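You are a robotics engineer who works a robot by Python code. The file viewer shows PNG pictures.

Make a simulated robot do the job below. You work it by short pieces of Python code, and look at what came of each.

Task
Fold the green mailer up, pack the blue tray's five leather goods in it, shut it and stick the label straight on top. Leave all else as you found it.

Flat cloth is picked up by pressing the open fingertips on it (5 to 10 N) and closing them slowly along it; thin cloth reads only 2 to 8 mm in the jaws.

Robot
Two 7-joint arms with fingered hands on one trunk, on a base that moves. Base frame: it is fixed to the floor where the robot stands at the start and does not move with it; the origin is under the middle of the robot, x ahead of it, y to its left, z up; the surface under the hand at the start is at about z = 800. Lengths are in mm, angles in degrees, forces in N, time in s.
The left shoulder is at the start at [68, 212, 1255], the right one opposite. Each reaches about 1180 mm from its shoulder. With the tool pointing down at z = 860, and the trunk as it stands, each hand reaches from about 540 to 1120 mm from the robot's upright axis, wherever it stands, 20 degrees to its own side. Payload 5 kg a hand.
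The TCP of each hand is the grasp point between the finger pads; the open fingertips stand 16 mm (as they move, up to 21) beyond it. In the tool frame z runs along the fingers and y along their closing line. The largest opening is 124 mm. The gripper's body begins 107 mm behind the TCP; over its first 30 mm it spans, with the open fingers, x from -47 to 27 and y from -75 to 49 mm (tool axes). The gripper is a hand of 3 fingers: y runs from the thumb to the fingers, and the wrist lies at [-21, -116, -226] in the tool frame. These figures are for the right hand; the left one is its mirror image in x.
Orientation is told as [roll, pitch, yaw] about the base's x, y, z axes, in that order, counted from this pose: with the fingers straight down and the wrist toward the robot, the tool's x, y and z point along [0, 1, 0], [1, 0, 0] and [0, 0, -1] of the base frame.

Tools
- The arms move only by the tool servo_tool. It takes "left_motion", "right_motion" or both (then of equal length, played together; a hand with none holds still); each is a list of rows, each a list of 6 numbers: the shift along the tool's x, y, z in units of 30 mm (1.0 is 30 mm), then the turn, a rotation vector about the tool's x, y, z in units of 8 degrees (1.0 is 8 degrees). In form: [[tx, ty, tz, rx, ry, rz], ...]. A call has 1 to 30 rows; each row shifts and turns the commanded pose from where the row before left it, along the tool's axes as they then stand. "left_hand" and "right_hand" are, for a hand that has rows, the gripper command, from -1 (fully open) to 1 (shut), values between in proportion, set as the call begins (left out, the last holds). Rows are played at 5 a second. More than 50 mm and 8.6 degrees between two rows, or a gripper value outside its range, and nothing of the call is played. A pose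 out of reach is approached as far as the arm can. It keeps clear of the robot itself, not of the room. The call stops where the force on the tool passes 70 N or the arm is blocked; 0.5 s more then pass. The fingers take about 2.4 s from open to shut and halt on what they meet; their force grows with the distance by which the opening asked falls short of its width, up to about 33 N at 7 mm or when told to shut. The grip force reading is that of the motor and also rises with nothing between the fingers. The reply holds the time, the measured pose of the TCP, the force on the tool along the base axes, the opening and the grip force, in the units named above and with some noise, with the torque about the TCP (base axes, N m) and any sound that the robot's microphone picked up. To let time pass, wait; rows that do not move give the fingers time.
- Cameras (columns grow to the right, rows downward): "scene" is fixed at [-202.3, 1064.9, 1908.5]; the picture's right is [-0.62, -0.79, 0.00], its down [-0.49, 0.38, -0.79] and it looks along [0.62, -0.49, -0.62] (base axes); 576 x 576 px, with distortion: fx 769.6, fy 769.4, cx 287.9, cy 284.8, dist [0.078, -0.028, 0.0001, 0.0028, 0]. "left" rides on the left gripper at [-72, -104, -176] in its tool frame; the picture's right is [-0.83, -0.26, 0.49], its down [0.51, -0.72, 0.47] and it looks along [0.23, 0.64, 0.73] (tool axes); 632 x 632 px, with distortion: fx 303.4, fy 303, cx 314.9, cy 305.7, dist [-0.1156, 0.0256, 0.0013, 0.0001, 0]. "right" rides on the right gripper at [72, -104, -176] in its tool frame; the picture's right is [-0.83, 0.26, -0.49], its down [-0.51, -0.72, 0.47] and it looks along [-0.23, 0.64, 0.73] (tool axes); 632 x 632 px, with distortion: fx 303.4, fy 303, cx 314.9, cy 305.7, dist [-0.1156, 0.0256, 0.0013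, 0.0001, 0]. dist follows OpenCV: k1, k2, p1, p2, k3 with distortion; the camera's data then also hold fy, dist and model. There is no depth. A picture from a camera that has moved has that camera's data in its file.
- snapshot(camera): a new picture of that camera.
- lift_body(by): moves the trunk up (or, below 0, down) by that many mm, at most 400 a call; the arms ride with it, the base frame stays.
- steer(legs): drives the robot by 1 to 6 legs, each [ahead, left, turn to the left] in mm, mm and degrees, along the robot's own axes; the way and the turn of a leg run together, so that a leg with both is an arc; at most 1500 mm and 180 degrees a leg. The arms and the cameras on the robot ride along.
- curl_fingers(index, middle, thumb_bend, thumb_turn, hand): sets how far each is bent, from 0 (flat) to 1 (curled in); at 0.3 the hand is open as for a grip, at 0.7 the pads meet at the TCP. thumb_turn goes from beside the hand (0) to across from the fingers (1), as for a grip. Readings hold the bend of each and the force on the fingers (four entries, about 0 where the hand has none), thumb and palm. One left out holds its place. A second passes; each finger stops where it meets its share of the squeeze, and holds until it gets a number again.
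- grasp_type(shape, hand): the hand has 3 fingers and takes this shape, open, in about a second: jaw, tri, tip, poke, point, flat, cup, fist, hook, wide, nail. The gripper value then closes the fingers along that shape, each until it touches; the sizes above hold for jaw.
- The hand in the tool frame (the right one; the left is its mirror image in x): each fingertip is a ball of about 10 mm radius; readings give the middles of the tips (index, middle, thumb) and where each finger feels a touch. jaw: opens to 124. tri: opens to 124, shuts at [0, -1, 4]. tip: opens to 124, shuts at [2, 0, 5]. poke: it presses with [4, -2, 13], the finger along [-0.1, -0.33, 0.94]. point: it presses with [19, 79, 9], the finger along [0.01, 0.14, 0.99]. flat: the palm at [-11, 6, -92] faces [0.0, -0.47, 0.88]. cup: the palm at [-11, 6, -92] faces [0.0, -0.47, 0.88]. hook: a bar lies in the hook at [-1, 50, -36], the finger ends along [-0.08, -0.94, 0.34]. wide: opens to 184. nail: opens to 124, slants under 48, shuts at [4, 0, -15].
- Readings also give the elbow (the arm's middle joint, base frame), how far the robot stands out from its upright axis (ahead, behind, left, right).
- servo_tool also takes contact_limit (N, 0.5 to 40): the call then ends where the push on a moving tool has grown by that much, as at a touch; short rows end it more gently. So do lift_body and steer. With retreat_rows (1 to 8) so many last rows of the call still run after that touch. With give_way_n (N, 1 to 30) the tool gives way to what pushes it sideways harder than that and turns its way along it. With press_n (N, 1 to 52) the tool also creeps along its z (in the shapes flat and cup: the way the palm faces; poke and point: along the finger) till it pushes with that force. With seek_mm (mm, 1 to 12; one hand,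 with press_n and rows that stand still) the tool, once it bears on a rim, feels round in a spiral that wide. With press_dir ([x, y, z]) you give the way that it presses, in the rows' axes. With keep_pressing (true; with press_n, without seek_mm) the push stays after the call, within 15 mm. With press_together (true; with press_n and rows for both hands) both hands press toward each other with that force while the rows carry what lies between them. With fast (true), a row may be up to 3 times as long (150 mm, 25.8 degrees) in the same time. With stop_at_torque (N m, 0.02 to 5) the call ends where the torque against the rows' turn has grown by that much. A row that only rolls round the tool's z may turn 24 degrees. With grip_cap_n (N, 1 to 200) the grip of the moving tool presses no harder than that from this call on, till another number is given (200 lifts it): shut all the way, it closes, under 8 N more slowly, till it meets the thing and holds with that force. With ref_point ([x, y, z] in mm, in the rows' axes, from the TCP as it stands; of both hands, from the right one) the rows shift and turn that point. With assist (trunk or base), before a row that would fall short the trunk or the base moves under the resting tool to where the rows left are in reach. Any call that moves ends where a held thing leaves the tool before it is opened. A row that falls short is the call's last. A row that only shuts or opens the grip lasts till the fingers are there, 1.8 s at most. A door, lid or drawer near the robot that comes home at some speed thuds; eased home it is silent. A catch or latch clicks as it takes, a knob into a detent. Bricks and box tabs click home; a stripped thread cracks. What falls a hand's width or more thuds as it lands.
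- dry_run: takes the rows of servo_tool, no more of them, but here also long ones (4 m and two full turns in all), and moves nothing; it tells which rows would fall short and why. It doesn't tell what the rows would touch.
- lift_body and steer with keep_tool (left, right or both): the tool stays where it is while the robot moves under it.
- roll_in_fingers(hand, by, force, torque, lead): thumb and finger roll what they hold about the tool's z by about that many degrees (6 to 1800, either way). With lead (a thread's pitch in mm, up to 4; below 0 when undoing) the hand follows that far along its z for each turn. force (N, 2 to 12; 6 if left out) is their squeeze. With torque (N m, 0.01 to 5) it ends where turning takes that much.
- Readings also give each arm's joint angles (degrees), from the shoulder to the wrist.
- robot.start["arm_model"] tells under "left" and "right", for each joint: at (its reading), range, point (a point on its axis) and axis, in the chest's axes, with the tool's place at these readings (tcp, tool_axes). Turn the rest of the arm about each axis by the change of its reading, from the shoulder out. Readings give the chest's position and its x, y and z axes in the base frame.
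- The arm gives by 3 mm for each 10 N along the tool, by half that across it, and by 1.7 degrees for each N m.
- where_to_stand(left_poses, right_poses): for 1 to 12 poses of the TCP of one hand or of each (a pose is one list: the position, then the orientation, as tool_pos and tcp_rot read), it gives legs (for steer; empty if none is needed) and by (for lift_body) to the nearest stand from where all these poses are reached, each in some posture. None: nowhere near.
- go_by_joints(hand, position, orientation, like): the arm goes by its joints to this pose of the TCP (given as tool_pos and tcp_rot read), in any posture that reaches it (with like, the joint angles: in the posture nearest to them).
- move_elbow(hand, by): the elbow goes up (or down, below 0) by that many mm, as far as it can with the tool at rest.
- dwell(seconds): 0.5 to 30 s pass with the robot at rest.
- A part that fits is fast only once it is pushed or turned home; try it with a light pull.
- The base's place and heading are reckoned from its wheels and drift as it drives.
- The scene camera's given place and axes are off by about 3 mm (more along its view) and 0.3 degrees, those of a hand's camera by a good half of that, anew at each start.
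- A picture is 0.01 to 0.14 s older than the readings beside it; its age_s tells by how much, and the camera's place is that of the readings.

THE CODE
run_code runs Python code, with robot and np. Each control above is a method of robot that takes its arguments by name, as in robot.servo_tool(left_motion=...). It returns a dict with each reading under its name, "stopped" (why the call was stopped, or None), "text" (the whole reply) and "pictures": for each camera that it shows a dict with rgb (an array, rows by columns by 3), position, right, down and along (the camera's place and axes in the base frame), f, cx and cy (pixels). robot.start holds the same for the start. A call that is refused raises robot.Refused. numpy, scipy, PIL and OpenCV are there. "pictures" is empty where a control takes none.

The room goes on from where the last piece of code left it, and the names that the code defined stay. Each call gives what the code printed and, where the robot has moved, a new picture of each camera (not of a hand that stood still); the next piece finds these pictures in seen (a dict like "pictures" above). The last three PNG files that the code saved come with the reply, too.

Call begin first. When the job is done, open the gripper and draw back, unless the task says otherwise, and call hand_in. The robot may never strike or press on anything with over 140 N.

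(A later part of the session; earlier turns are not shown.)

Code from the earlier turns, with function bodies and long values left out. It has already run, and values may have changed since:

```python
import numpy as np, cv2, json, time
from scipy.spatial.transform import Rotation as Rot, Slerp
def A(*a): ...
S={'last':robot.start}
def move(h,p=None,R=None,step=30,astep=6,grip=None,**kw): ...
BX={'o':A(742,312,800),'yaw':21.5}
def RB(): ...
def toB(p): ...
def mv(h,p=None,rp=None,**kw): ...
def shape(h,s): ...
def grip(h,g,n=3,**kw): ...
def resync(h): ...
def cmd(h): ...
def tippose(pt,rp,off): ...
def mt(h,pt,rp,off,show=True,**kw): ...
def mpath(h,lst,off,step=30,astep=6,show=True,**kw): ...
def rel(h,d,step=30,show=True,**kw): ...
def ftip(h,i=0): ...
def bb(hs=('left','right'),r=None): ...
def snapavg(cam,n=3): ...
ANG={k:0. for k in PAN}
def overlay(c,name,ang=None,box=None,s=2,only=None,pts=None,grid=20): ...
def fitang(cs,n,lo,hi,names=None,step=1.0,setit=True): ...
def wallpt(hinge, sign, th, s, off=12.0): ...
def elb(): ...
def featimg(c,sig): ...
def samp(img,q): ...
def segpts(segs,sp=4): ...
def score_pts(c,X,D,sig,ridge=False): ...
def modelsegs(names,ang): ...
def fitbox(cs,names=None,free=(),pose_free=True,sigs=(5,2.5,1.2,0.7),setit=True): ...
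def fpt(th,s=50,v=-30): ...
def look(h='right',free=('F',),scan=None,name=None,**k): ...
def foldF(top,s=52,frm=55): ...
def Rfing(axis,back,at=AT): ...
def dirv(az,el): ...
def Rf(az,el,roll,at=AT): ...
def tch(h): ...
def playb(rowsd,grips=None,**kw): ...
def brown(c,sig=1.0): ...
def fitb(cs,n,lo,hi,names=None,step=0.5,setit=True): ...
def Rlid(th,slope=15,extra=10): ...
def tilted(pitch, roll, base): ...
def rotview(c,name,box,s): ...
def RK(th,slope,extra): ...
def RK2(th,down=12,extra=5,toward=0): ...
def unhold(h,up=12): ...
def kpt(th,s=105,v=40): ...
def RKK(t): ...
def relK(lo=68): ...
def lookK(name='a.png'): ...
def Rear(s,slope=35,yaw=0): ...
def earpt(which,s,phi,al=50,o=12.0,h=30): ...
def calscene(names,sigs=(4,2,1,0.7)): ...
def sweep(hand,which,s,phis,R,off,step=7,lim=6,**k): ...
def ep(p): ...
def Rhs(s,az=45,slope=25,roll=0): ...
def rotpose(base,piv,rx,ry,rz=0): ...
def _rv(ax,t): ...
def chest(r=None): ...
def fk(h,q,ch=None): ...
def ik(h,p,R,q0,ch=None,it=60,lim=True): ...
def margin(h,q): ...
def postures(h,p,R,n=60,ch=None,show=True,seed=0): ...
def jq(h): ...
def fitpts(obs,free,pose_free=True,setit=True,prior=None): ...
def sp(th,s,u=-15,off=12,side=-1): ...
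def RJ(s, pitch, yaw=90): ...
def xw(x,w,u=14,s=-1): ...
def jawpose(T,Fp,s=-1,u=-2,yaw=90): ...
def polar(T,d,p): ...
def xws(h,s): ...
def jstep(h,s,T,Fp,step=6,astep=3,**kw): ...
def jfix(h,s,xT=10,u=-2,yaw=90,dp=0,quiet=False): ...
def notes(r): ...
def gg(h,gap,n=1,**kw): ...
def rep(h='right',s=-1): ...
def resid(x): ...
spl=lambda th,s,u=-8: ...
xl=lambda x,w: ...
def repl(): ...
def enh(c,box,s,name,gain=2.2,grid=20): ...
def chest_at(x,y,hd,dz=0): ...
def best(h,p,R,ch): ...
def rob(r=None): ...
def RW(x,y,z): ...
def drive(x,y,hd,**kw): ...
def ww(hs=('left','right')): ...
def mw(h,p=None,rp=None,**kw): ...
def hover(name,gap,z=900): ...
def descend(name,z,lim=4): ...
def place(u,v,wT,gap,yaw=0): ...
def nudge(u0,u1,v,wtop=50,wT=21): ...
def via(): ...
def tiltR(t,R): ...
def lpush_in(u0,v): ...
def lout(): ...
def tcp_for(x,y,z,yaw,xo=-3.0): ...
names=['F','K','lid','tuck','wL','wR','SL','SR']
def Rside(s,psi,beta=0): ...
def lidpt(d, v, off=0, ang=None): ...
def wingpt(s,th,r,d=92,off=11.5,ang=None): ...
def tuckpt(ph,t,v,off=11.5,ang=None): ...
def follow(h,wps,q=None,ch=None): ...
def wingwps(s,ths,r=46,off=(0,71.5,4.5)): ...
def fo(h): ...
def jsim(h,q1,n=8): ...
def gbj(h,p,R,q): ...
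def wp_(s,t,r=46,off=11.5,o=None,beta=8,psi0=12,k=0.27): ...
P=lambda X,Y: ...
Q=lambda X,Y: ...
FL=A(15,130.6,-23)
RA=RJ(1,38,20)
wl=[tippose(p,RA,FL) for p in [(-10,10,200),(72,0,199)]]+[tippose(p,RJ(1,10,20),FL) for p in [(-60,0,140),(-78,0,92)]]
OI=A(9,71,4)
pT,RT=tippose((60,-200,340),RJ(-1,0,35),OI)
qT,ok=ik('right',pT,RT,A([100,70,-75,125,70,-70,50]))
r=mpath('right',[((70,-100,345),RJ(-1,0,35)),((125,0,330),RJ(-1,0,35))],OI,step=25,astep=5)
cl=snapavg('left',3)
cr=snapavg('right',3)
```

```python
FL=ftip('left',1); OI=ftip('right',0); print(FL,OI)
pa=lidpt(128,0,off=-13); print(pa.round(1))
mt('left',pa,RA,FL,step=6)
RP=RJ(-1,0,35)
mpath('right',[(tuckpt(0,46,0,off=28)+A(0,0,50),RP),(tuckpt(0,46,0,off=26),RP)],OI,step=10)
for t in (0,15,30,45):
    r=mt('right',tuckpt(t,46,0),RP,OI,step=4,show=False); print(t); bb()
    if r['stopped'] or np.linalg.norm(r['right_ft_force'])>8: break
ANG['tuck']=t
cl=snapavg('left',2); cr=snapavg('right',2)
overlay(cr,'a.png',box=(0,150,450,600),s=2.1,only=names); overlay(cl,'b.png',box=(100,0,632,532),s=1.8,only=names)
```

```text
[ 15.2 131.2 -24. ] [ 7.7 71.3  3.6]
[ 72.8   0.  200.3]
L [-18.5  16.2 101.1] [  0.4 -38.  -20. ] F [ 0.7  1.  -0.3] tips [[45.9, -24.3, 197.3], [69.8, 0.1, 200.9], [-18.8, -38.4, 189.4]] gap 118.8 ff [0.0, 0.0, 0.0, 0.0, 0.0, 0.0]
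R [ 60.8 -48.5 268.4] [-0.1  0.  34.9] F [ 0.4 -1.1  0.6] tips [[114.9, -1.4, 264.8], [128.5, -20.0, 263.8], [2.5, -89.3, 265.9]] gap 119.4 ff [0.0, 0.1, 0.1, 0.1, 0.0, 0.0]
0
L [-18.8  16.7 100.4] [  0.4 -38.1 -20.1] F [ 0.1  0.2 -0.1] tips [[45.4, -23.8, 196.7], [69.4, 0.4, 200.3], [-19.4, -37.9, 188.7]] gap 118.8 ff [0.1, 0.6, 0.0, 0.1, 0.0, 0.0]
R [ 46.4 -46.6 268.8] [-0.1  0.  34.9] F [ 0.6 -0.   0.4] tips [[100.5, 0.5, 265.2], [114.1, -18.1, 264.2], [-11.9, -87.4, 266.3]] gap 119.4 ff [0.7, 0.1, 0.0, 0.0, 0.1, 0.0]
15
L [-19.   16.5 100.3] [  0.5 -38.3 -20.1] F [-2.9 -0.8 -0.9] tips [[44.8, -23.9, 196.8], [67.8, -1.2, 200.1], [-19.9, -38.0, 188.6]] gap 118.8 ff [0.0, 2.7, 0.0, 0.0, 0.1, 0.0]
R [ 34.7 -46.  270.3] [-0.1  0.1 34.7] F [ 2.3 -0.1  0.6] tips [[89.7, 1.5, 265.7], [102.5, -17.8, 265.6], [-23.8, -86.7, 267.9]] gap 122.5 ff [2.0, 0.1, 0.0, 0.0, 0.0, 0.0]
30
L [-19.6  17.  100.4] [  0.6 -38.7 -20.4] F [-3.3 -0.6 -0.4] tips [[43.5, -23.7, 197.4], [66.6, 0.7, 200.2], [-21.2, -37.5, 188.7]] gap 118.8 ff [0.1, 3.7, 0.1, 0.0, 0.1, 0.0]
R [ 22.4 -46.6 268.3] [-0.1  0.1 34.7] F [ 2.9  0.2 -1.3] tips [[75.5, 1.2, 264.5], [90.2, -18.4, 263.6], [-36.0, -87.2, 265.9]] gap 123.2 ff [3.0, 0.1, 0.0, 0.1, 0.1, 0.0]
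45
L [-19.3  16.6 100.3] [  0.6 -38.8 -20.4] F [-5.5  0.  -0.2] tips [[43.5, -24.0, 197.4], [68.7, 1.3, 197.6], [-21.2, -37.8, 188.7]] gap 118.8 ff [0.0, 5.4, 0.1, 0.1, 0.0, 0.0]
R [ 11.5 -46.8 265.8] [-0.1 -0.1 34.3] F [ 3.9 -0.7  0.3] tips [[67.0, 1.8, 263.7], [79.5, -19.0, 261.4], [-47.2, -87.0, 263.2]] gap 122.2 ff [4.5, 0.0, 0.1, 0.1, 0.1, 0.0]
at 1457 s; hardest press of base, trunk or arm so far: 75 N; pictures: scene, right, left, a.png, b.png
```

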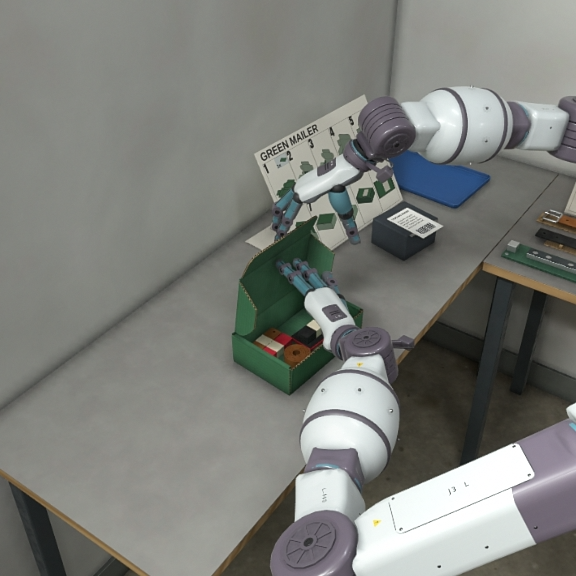

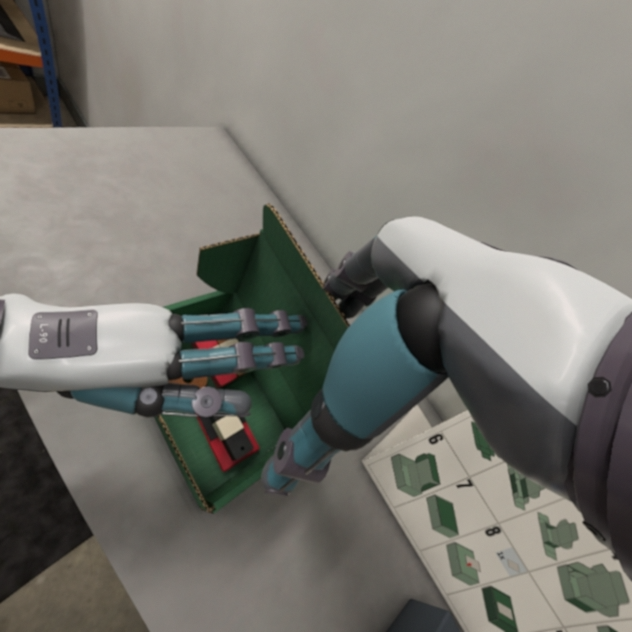

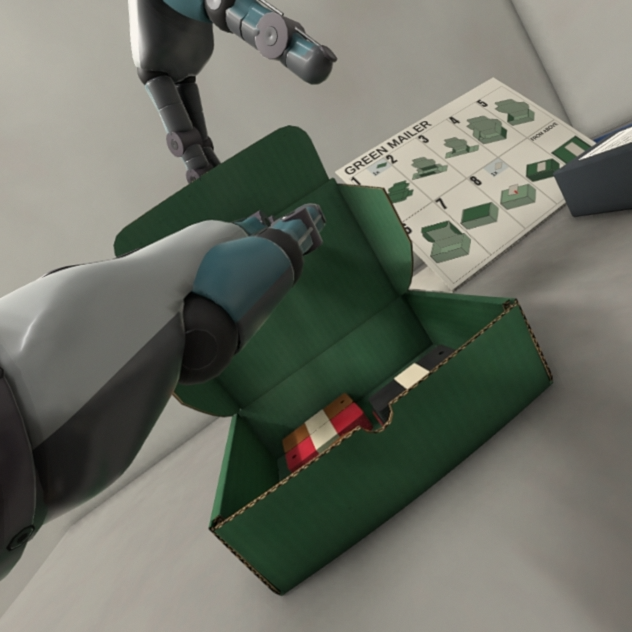

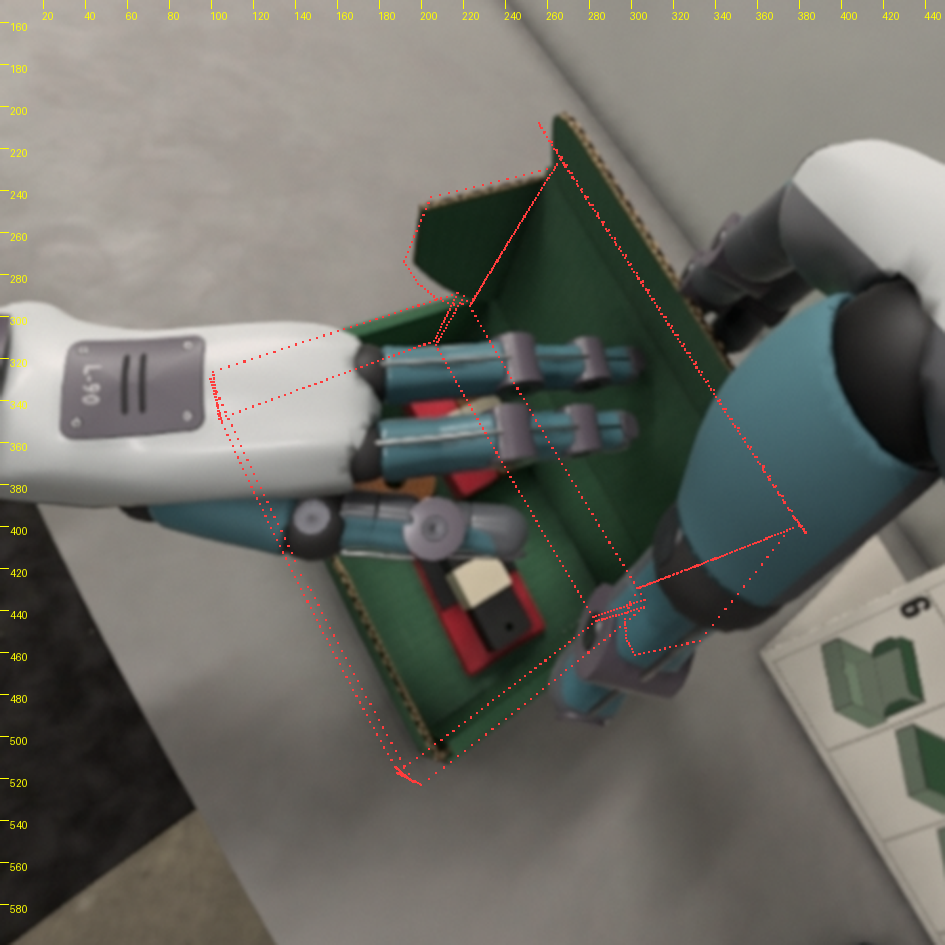

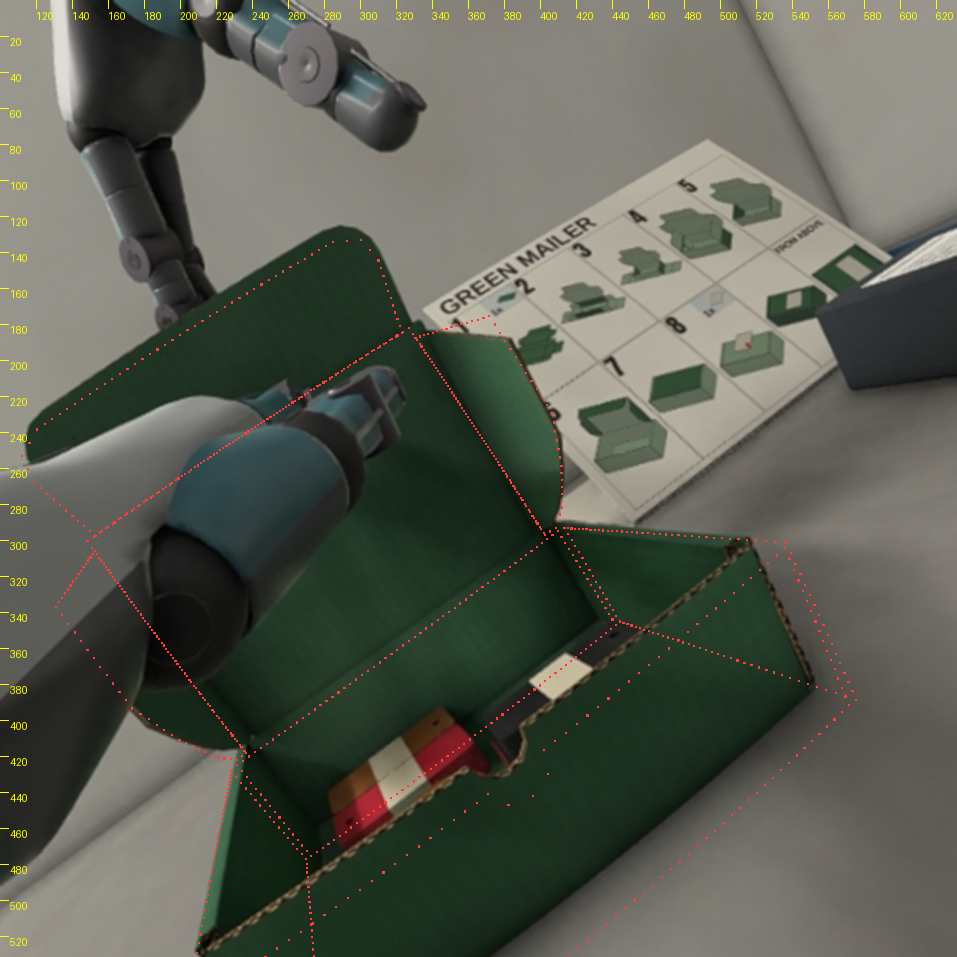

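```python
P=lambda X,Y:(0+X/2.1-.5,150+Y/2.1-.5); Q=lambda X,Y:(100+X/1.8-.5,Y/1.8-.5)
ANG.update(lid=10,tuck=25)
obs=[(cl,'SR',-76,-118.3,Q(814,685)),(cl,'SR',-76,-189,Q(748,540)),(cl,'SL',-76,189,Q(200,952)),(cl,'SL',-76,118.3,(281,595)),(cl,'lid',293.6,-106.7,Q(418,322)),(cl,'wR',266,-168,Q(511,341)),(cr,'wL',266,168,P(420,207)),(cr,'wL',211,168,P(413,260)),(cr,'SR',-76,-189,P(438,760))]
fitpts(obs,['lid','wL','wR'])
print(fitang([cl,cr],'tuck',0,60))
fitbox([cr,cl],names,free=['lid','tuck','wL','wR'],sigs=(1.2,0.7)); print(BX); bb()
overlay(cr,'a.png',box=(0,150,450,600),s=2.1,only=names); overlay(cl,'b.png',box=(100,0,632,532),s=1.8,only=names)
print(tuckpt(ANG['tuck'],46,0).round(1), lidpt(147.4,0).round(1), lidpt(128,0,-12).round(1))
```

```text
shift [19.  -1.6 -1.4] {'lid': 11.9, 'wL': 74.9, 'wR': 80.7} res [ 1.7  1.5 -0.3  0.3 -1.6 -1.2 -2.3  1.   1.6 -1.4 -1.2 -1.7 -0.7 -0.6
 -0.1  0.8  5.6  0.8]
(17.0, 70.3, 28.7)
fit (array([1.4, 1.5]), np.float64(0.36)) {'lid': 11.6, 'tuck': 18.7, 'wL': 79.1, 'wR': 75.7} score 225.5
{'o': array([736.74782102, 310.84579943, 800.        ]), 'yaw': np.float64(11.901282943402187)}
L [-40.   15.9 100.3] [  0.6 -38.8 -19.3] F [-5.5 -0.1 -0.2] tips [[23.6, -23.4, 197.4], [48.3, 2.3, 197.6], [-40.8, -38.5, 188.7]] gap 118.8 ff [0.0, 5.4, 0.1, 0.1, 0.0, 0.0]
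R [ -8.  -46.8 265.8] [-0.1 -0.1 35.4] F [ 4.  -0.6  0.3] tips [[46.6, 2.8, 263.7], [59.5, -17.8, 261.4], [-65.9, -88.1, 263.2]] gap 122.2 ff [4.5, 0.0, 0.1, 0.1, 0.1, 0.0]
[ 46.    0.  263.6] [ 56.9   0.  217.5] [ 48.    0.  196.5]
at 1457 s; hardest press of base, trunk or arm so far: 75 N; pictures: a.png, b.png
```

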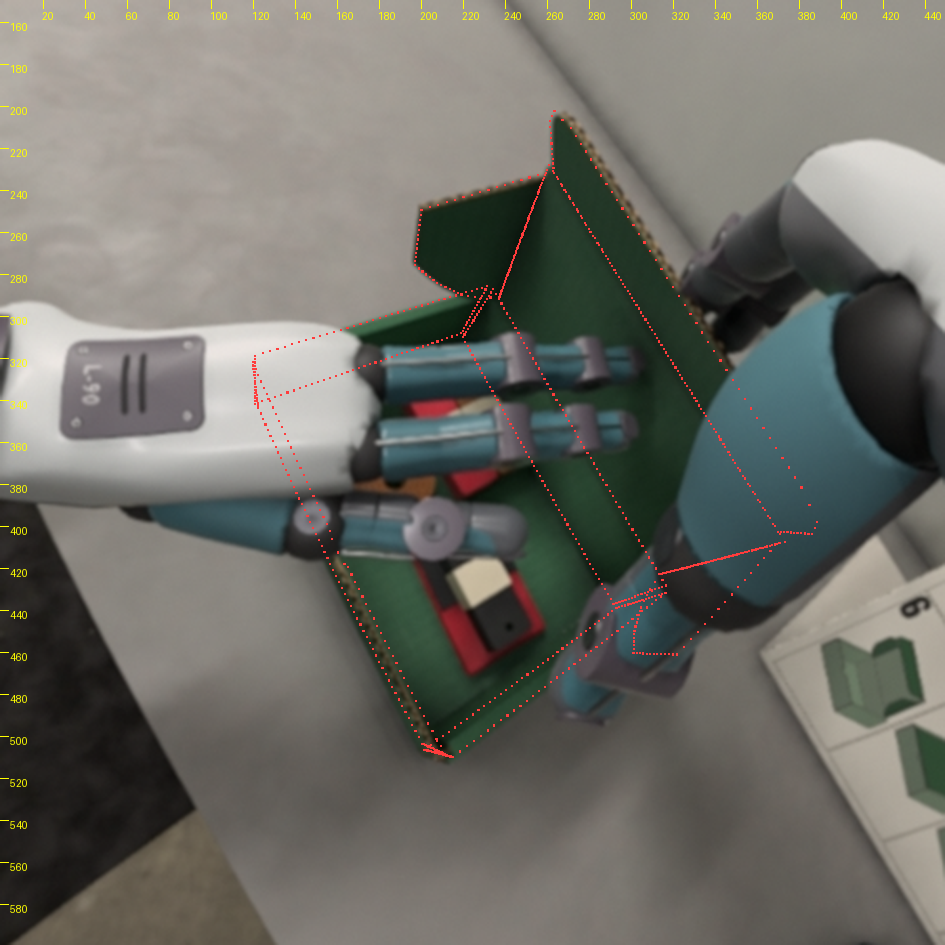

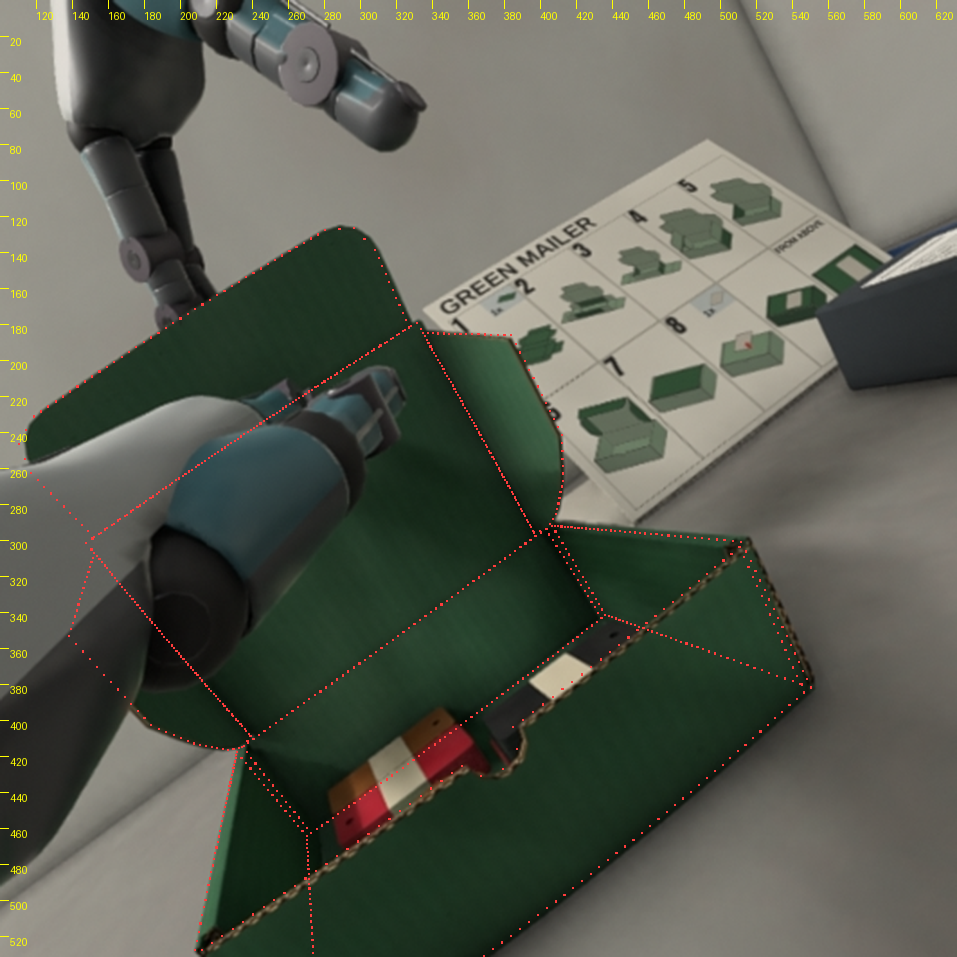

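```python
resync('left')
for t,tt in ((28,41),(40,39),(55,39)):
    r=mt('right',tuckpt(t,tt,1),RP,OI,step=3,show=False); print(t); bb()
    if r['stopped'] or np.linalg.norm(r['right_ft_force'])>9: break
ANG['tuck']=t-5
cl=snapavg('left',2); cr=snapavg('right',2)
fitbox([cr,cl],['F','K','lid','wL','wR','SL','SR'],free=['lid'],sigs=(5,2.5,1.2,0.7)); print(BX,fitang([cl,cr],'tuck',10,80))
overlay(cr,'a.png',box=(0,150,450,600),s=2.1,only=names); overlay(cl,'b.png',box=(100,0,632,600),s=1.6,only=names)
```

```text
28
L [-41.3  15.6 100.6] [  0.3 -38.6 -19.1] F [-5.9  0.4 -2.6] tips [[22.8, -23.5, 197.6], [46.1, 1.3, 199.5], [-41.7, -38.6, 189.1]] gap 118.8 ff [0.0, 6.4, 0.0, 0.1, 0.0, 0.1]
R [-11.2 -47.7 263.4] [-0.2 -0.3 34.6] F [5.5 0.7 3.3] tips [[44.0, 1.0, 260.4], [56.7, -19.6, 259.2], [-69.8, -88.2, 260.5]] gap 122.7 ff [5.7, 0.0, 0.0, 0.0, 0.0, 0.0]
40
L [-41.7  15.5  99.4] [  0.4 -38.4 -19.2] F [-6.1  0.2 -4.3] tips [[22.7, -23.9, 196.1], [47.2, 0.3, 198.6], [-41.8, -38.9, 187.8]] gap 118.8 ff [0.0, 7.0, 0.0, 0.0, 0.0, 0.1]
R [-17.8 -47.2 258.8] [ 0.  -0.7 34.6] F [ 5.1 -0.2  4.5] tips [[35.0, -0.6, 256.0], [50.1, -19.1, 255.1], [-76.3, -87.7, 255.4]] gap 123.0 ff [6.8, 0.0, 0.0, 0.0, 0.0, 0.0]
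55
L [-39.7  15.1  99.4] [  0.5 -38.7 -19.2] F [-5.3  0.5 -1.1] tips [[24.2, -24.2, 196.4], [46.8, 1.5, 201.8], [-40.3, -39.3, 187.8]] gap 118.8 ff [0.0, 5.0, 0.0, 0.0, 0.0, 0.1]
R [-25.8 -48.7 252.1] [-0.3 -0.6 34.5] F [ 5.2 -1.1  3.4] tips [[30.8, 0.2, 249.6], [42.1, -20.7, 248.3], [-84.4, -89.1, 248.9]] gap 122.3 ff [5.1, 0.0, 0.0, 0.0, 0.0, 0.0]
fit (array([ 8.5, -0.7]), np.float64(-0.79)) {'lid': 14.8} score 176.3
{'o': array([745.19775578, 311.91941134, 800.        ]), 'yaw': np.float64(11.111795486348328)} (42.0, 62.2, 15.4)
at 1460 s; hardest press of base, trunk or arm so far: 75 N; pictures: scene, right, a.png, b.png
```

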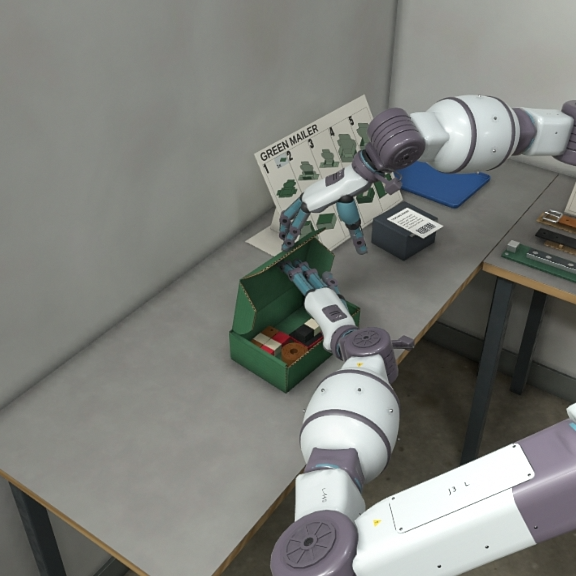

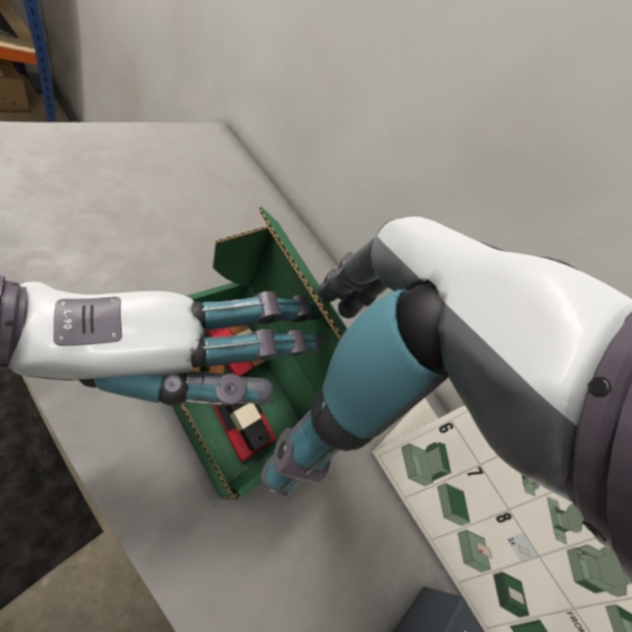

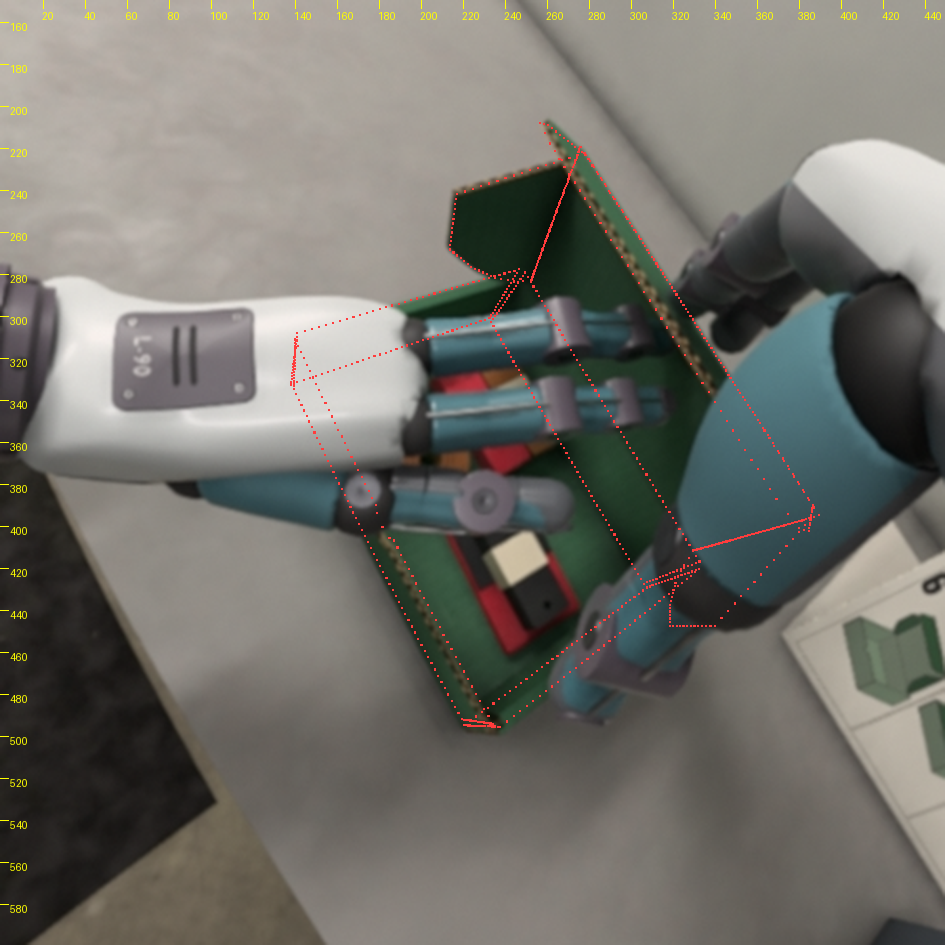

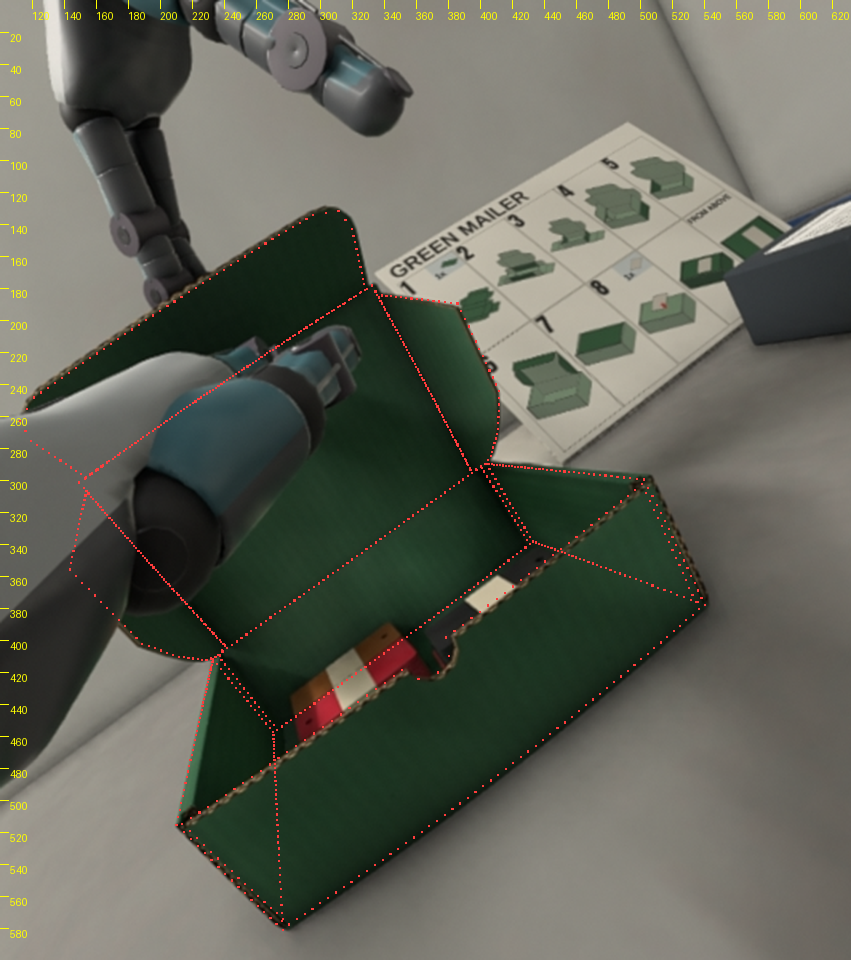

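```python
print(tuckpt(42,39,0).round(1)); bb('right')
for t,tt in ((55,39),(68,40),(82,41)):
    r=mt('right',tuckpt(t,tt,0),RP,OI,step=3,show=False); print(t); bb()
    if r['stopped'] or np.linalg.norm(r['right_ft_force'])>9: break
ANG['tuck']=t-5
cl=snapavg('left',2); cr=snapavg('right',2)
fitbox([cr,cl],['F','K','lid','wL','wR','SL','SR'],free=['lid'],sigs=(2.5,1.2,0.7)); print(BX,fitang([cl,cr],'tuck',50,110))
overlay(cr,'a.png',box=(0,150,450,600),s=2.1,only=names); overlay(cl,'b.png',box=(100,0,632,600),s=1.6,only=names)
```

```text
[ 24.2   0.  248.3]
R [-33.7 -48.4 252.1] [-0.3 -0.6 35.3] F [ 5.2 -1.   3.4] tips [[22.3, 1.2, 249.6], [33.9, -19.5, 248.3], [-91.7, -89.6, 248.9]] gap 122.3 ff [5.1, 0.0, 0.0, 0.0, 0.0, 0.0]
55
L [-48.2  16.6  99.5] [  0.5 -39.  -18.4] F [-6.1 -0.  -2.4] tips [[15.7, -21.6, 196.9], [39.2, 4.0, 200.2], [-48.5, -37.6, 188.0]] gap 118.8 ff [0.0, 6.7, 0.0, 0.0, 0.0, 0.1]
R [-35.  -46.2 248.1] [-0.2 -0.9 34.6] F [5.  1.4 4. ] tips [[18.9, 2.3, 245.0], [32.9, -18.1, 244.7], [-93.5, -86.7, 244.5]] gap 124.2 ff [6.3, 0.0, 0.1, 0.0, 0.1, 0.0]
68
L [-49.1  15.2 100.8] [  0.4 -38.6 -18.5] F [-6.  -0.4 -2.9] tips [[15.4, -23.2, 197.7], [37.0, 2.1, 203.3], [-48.9, -39.1, 189.2]] gap 118.8 ff [0.1, 6.5, 0.0, 0.0, 0.0, 0.0]
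R [-41.1 -47.9 241.1] [-0.2 -1.  34.6] F [4.3 0.3 4.1] tips [[13.5, -0.9, 237.3], [26.8, -19.8, 237.8], [-99.6, -88.4, 237.4]] gap 122.7 ff [6.2, 0.0, 0.0, 0.0, 0.1, 0.0]
82
L [-48.9  15.  101. ] [  0.7 -38.6 -18.7] F [-3.8 -1.4 -2.2] tips [[15.4, -23.9, 197.9], [38.7, 1.2, 202.1], [-48.8, -39.6, 189.2]] gap 118.8 ff [0.1, 4.1, 0.0, 0.0, 0.1, 0.0]
R [-46.5 -46.3 232.3] [-0.2 -1.1 34.9] F [ 1.6 -0.2  6.1] tips [[1.8, -1.4, 227.4], [23.3, -17.6, 229.7], [-104.8, -87.1, 228.4]] gap 123.1 ff [2.4, 3.8, 0.1, 0.0, 0.1, 0.0]
fit (array([ 4. , -1.7]), np.float64(-0.62)) {'lid': 16.1} score 162.1
{'o': array([749.48419856, 311.05417553, 800.        ]), 'yaw': np.float64(10.491550893365906)} (76.0, 52.3, 16.4)
at 1464 s; hardest press of base, trunk or arm so far: 75 N; pictures: scene, right, a.png, b.png
```

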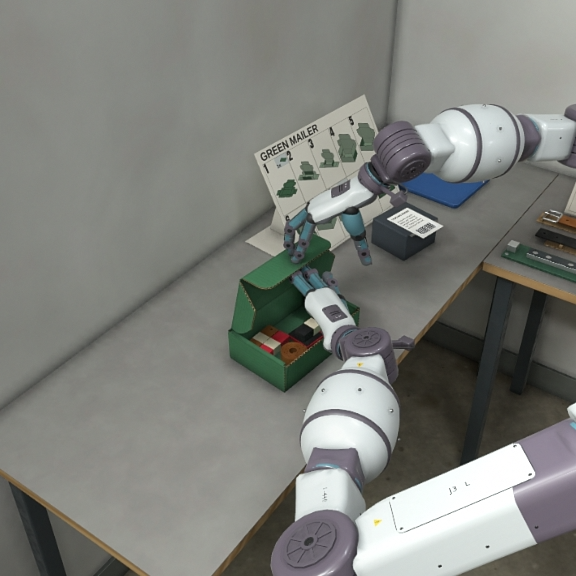

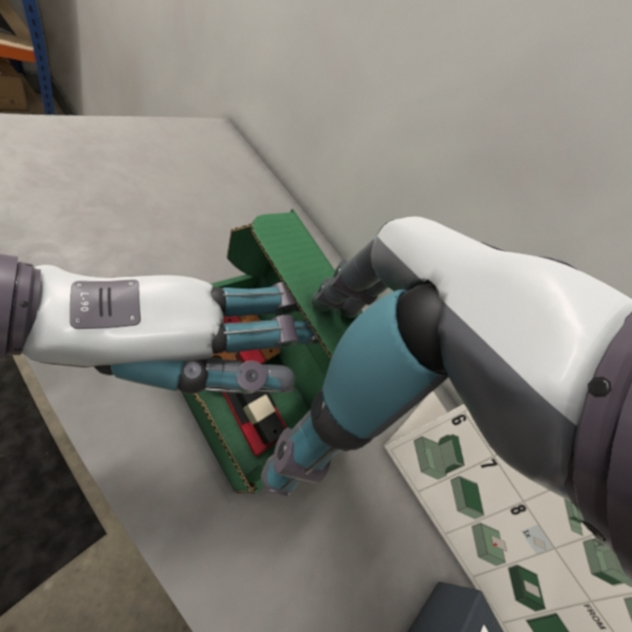

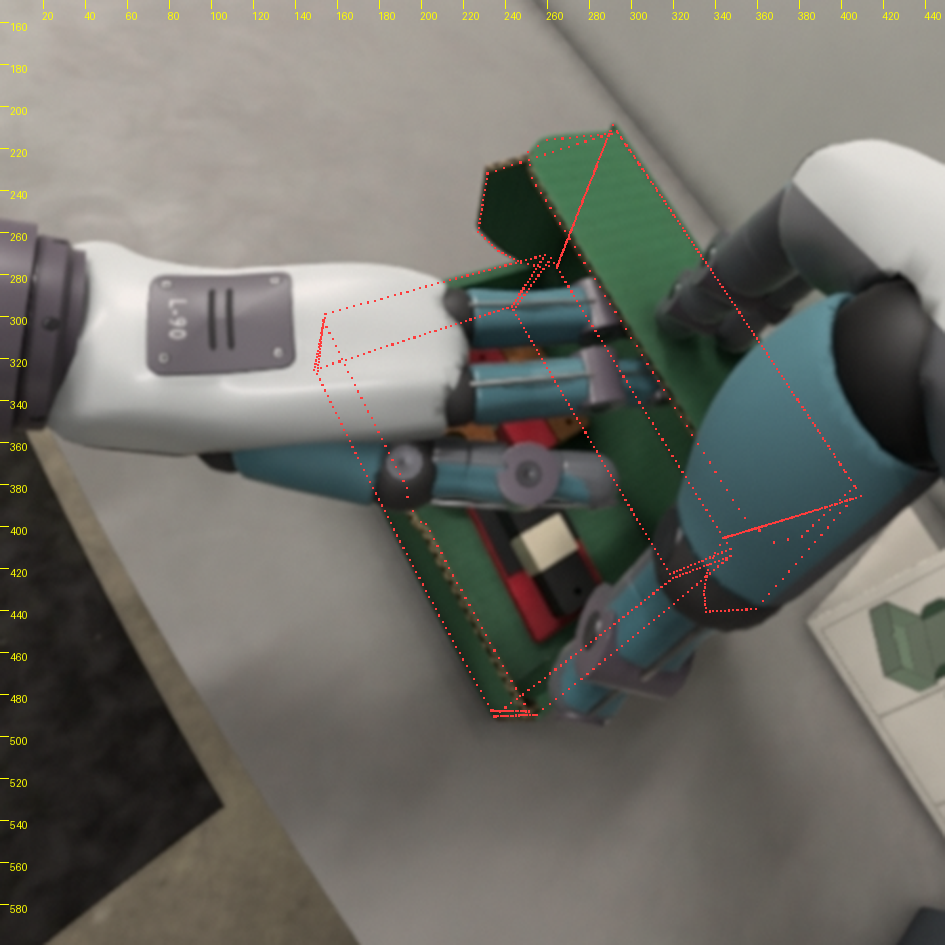

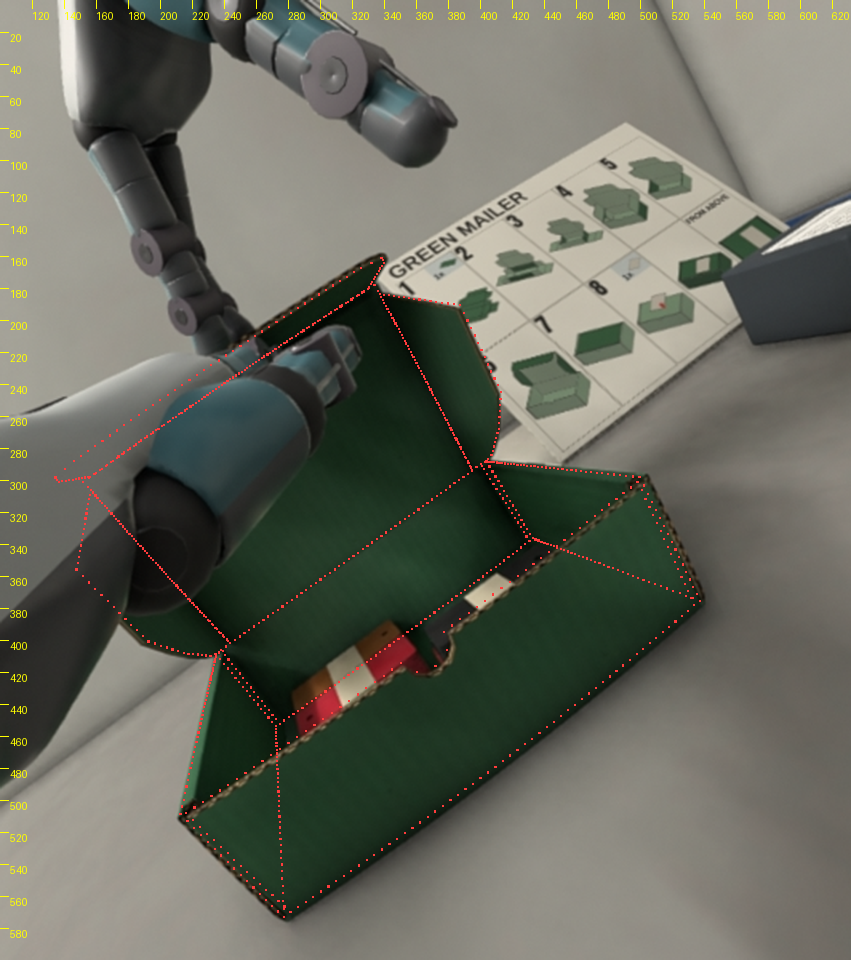

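```python
resync('left'); rel('left',(-12,0,-4),step=2); bb('right')
rel('left',(-75,10,-22),step=10); bb('right')
cl=snapavg('left',2); cr=snapavg('right',2)
fitbox([cr,cl],['F','K','lid','wL','wR','SL','SR'],free=['lid'],sigs=(2.5,1.2,0.7)); print(BX,fitang([cl,cr],'tuck',40,110))
overlay(cr,'a.png',box=(0,150,450,600),s=2.1,only=names); overlay(cl,'b.png',box=(100,0,632,600),s=1.6,only=names)
```

```text
L [-62.6  16.5  96.5] [  0.1 -38.3 -17.3] F [ 0.9 -0.8 -0.7] tips [[3.1, -20.5, 193.1], [26.0, 4.9, 197.0], [-60.9, -37.5, 185.1]] gap 118.8 ff [0.0, 0.1, 0.0, 0.1, 0.0, 0.0]
R [-52.9 -46.5 233.9] [-0.1 -1.1 35.8] F [-2.1 -0.7  6.9] tips [[-0.7, 2.8, 231.8], [13.9, -17.4, 230.3], [-110.6, -88.2, 230.0]] gap 121.8 ff [0.0, 6.7, 0.1, 0.0, 0.0, 0.0]
L [-139.1   27.4   76.4] [  0.1 -38.3 -17.3] F [-0.5  0.2 -0.3] tips [[-73.4, -9.6, 173.0], [-50.5, 15.8, 176.9], [-137.4, -26.6, 165.0]] gap 118.8 ff [0.1, 0.0, 0.0, 0.0, 0.0, 0.0]
R [-52.1 -45.4 231.1] [-0.2 -1.  35.8] F [-0.  -0.1  6.4] tips [[0.1, 3.8, 228.9], [14.7, -17.1, 229.1], [-109.8, -87.1, 227.4]] gap 121.9 ff [0.1, 5.9, 0.0, 0.0, 0.0, 0.0]
fit (array([ 1.3, -0.8]), np.float64(0.93)) {'lid': 20.2} score 169.6
{'o': array([750.87617457, 310.52644898, 800.        ]), 'yaw': np.float64(11.422839121724811)} (68.0, 52.5, 16.8)
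at 1468 s; hardest press of base, trunk or arm so far: 75 N; pictures: scene, left, a.png, b.png
```

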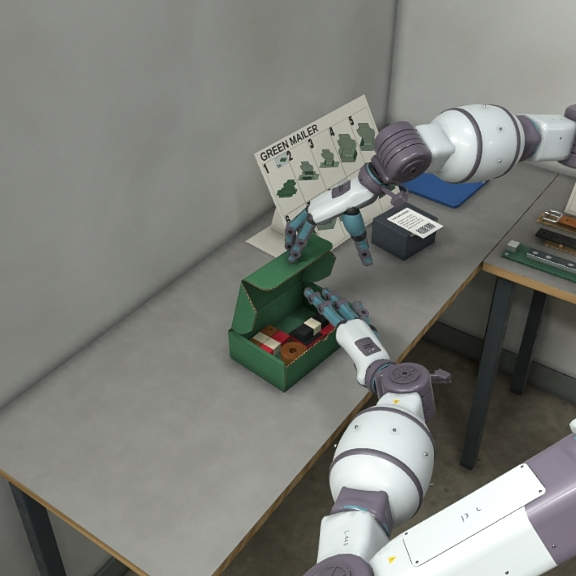

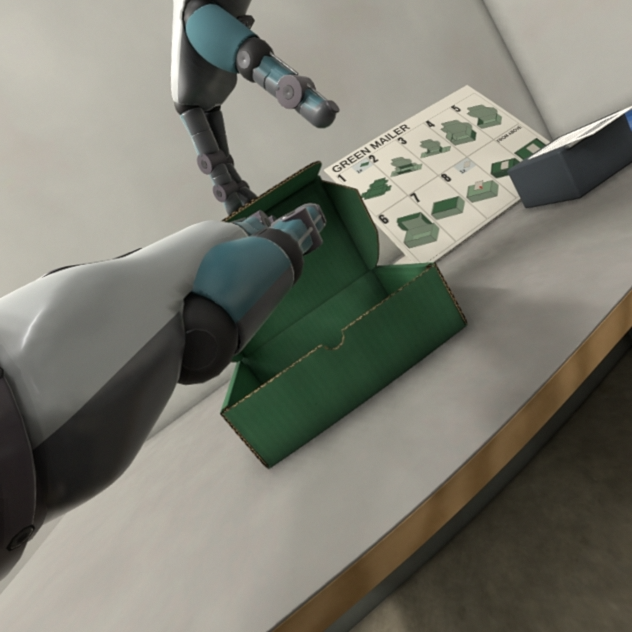

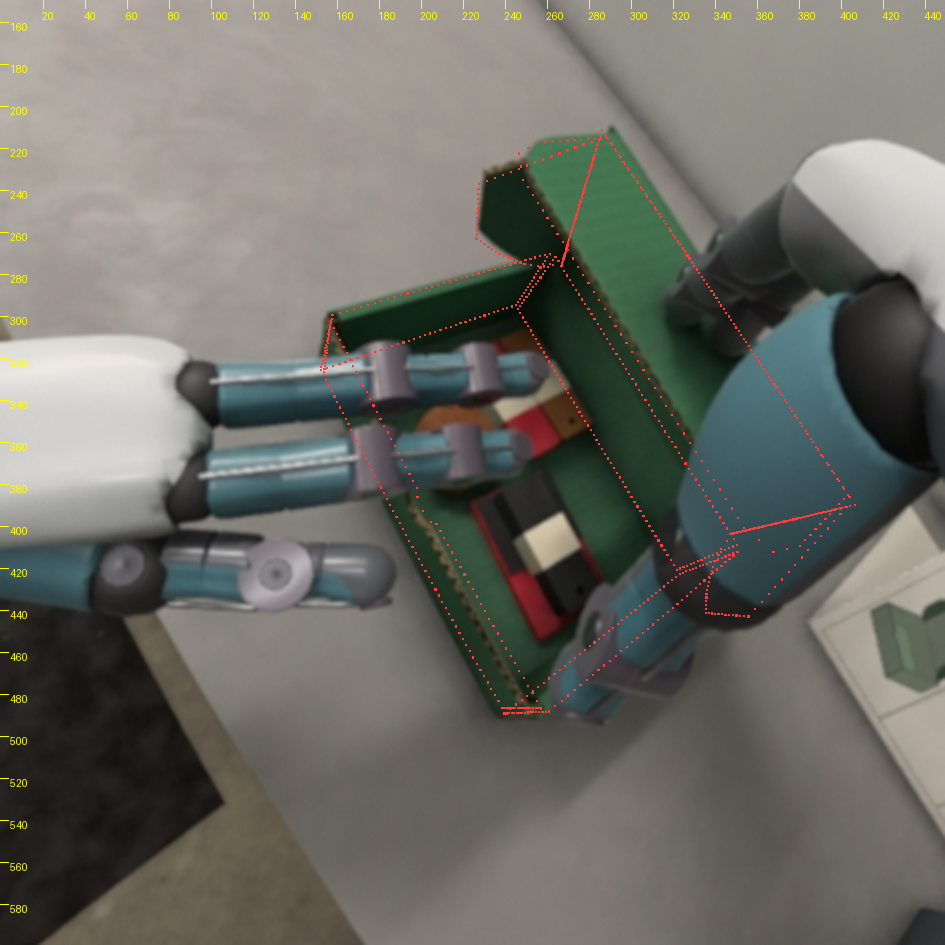

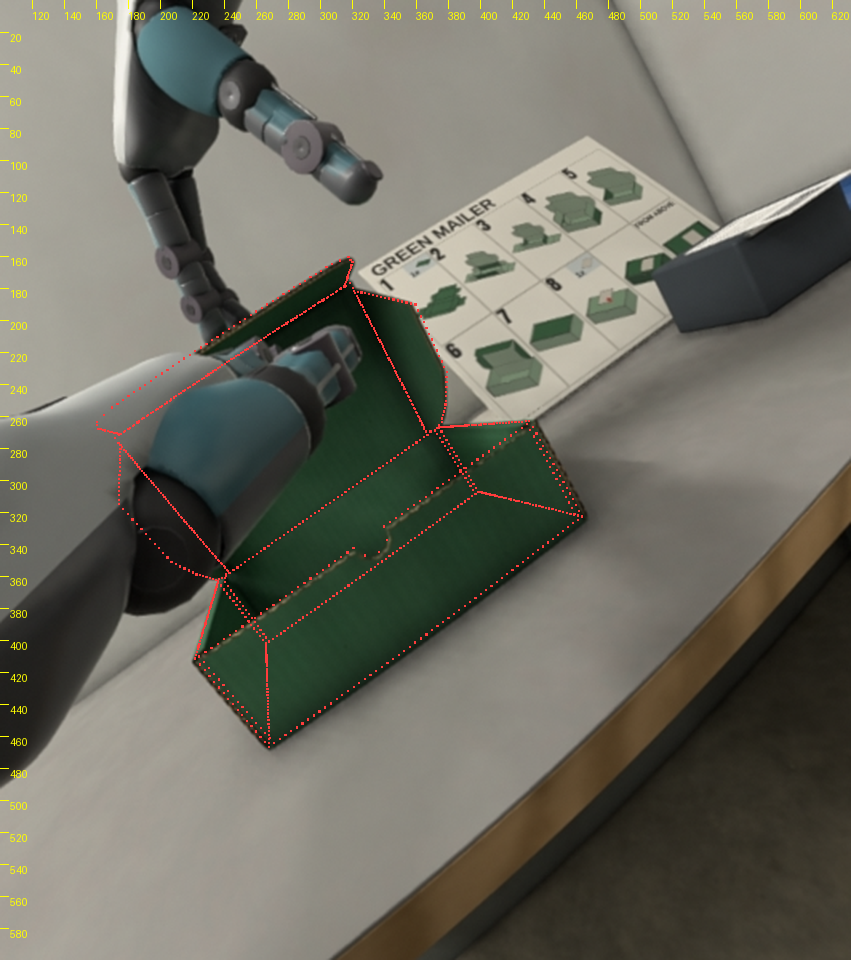

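```python
OM=A(-15,71.5,4.5); resync('right')
a0=dict(ANG); print(tuckpt(68,24,-17,12.5).round(1))
for t,l in ((80,18),(92,16),(104,15)):
    a0['lid']=l
    r=mt('right',tuckpt(t,27,-17,12,a0),RP,OM,step=2,show=False); print(t,end=' '); bb('right')
    if r['stopped'] or np.linalg.norm(r['right_ft_force'])>12: break
ANG.update(tuck=t-3,lid=l)
cl=snapavg('left',2); cr=snapavg('right',2)
fitbox([cr,cl],['F','K','lid','wL','wR','SL','SR'],free=['lid'],sigs=(2.5,1.2,0.7)); print(BX,fitang([cl,cr],'tuck',70,120),fitb([cl],'tuck',70,120,setit=False))
overlay(cr,'a.png',box=(0,150,450,600),s=2.1,only=names); overlay(cl,'b.png',box=(150,80,550,480),s=2.4,only=names)
```

```text
[ 12.6 -17.  227. ]
80 R [-54.8 -46.  230.5] [ 0.  -0.3 34.9] F [-2.6  1.8  9. ] tips [[-1.8, 2.4, 227.5], [12.6, -16.3, 225.9], [-113.1, -86.8, 227.6]] gap 122.3 ff [0.1, 8.8, 0.1, 0.1, 0.0, 0.0]
92 R [-50.1 -45.2 228.3] [-0.1 -0.5 35.1] F [-3.4  2.  10.4] tips [[2.7, 3.4, 225.5], [17.7, -17.6, 225.1], [-108.3, -86.2, 225.2]] gap 122.0 ff [0.0, 10.4, 0.1, 0.0, 0.0, 0.1]
104 R [-47.7 -44.4 223. ] [-0.1 -0.6 35.1] F [-2.2  2.7 10.3] tips [[5.1, 4.2, 220.3], [19.2, -16.5, 219.0], [-105.9, -85.3, 219.8]] gap 122.4 ff [0.1, 9.8, 0.0, 0.0, 0.0, 0.1]
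fit (array([-2.6,  1.1]), np.float64(-0.64)) {'lid': 16.3} score 173.3
{'o': array([748.07665003, 311.0885567 , 800.        ]), 'yaw': np.float64(10.785090211518243)} (105.0, 52.2, 32.9) ('tuck', 108.0, 0.64, -0.06)
at 1471 s; hardest press of base, trunk or arm so far: 75 N; pictures: scene, right, a.png, b.png
```

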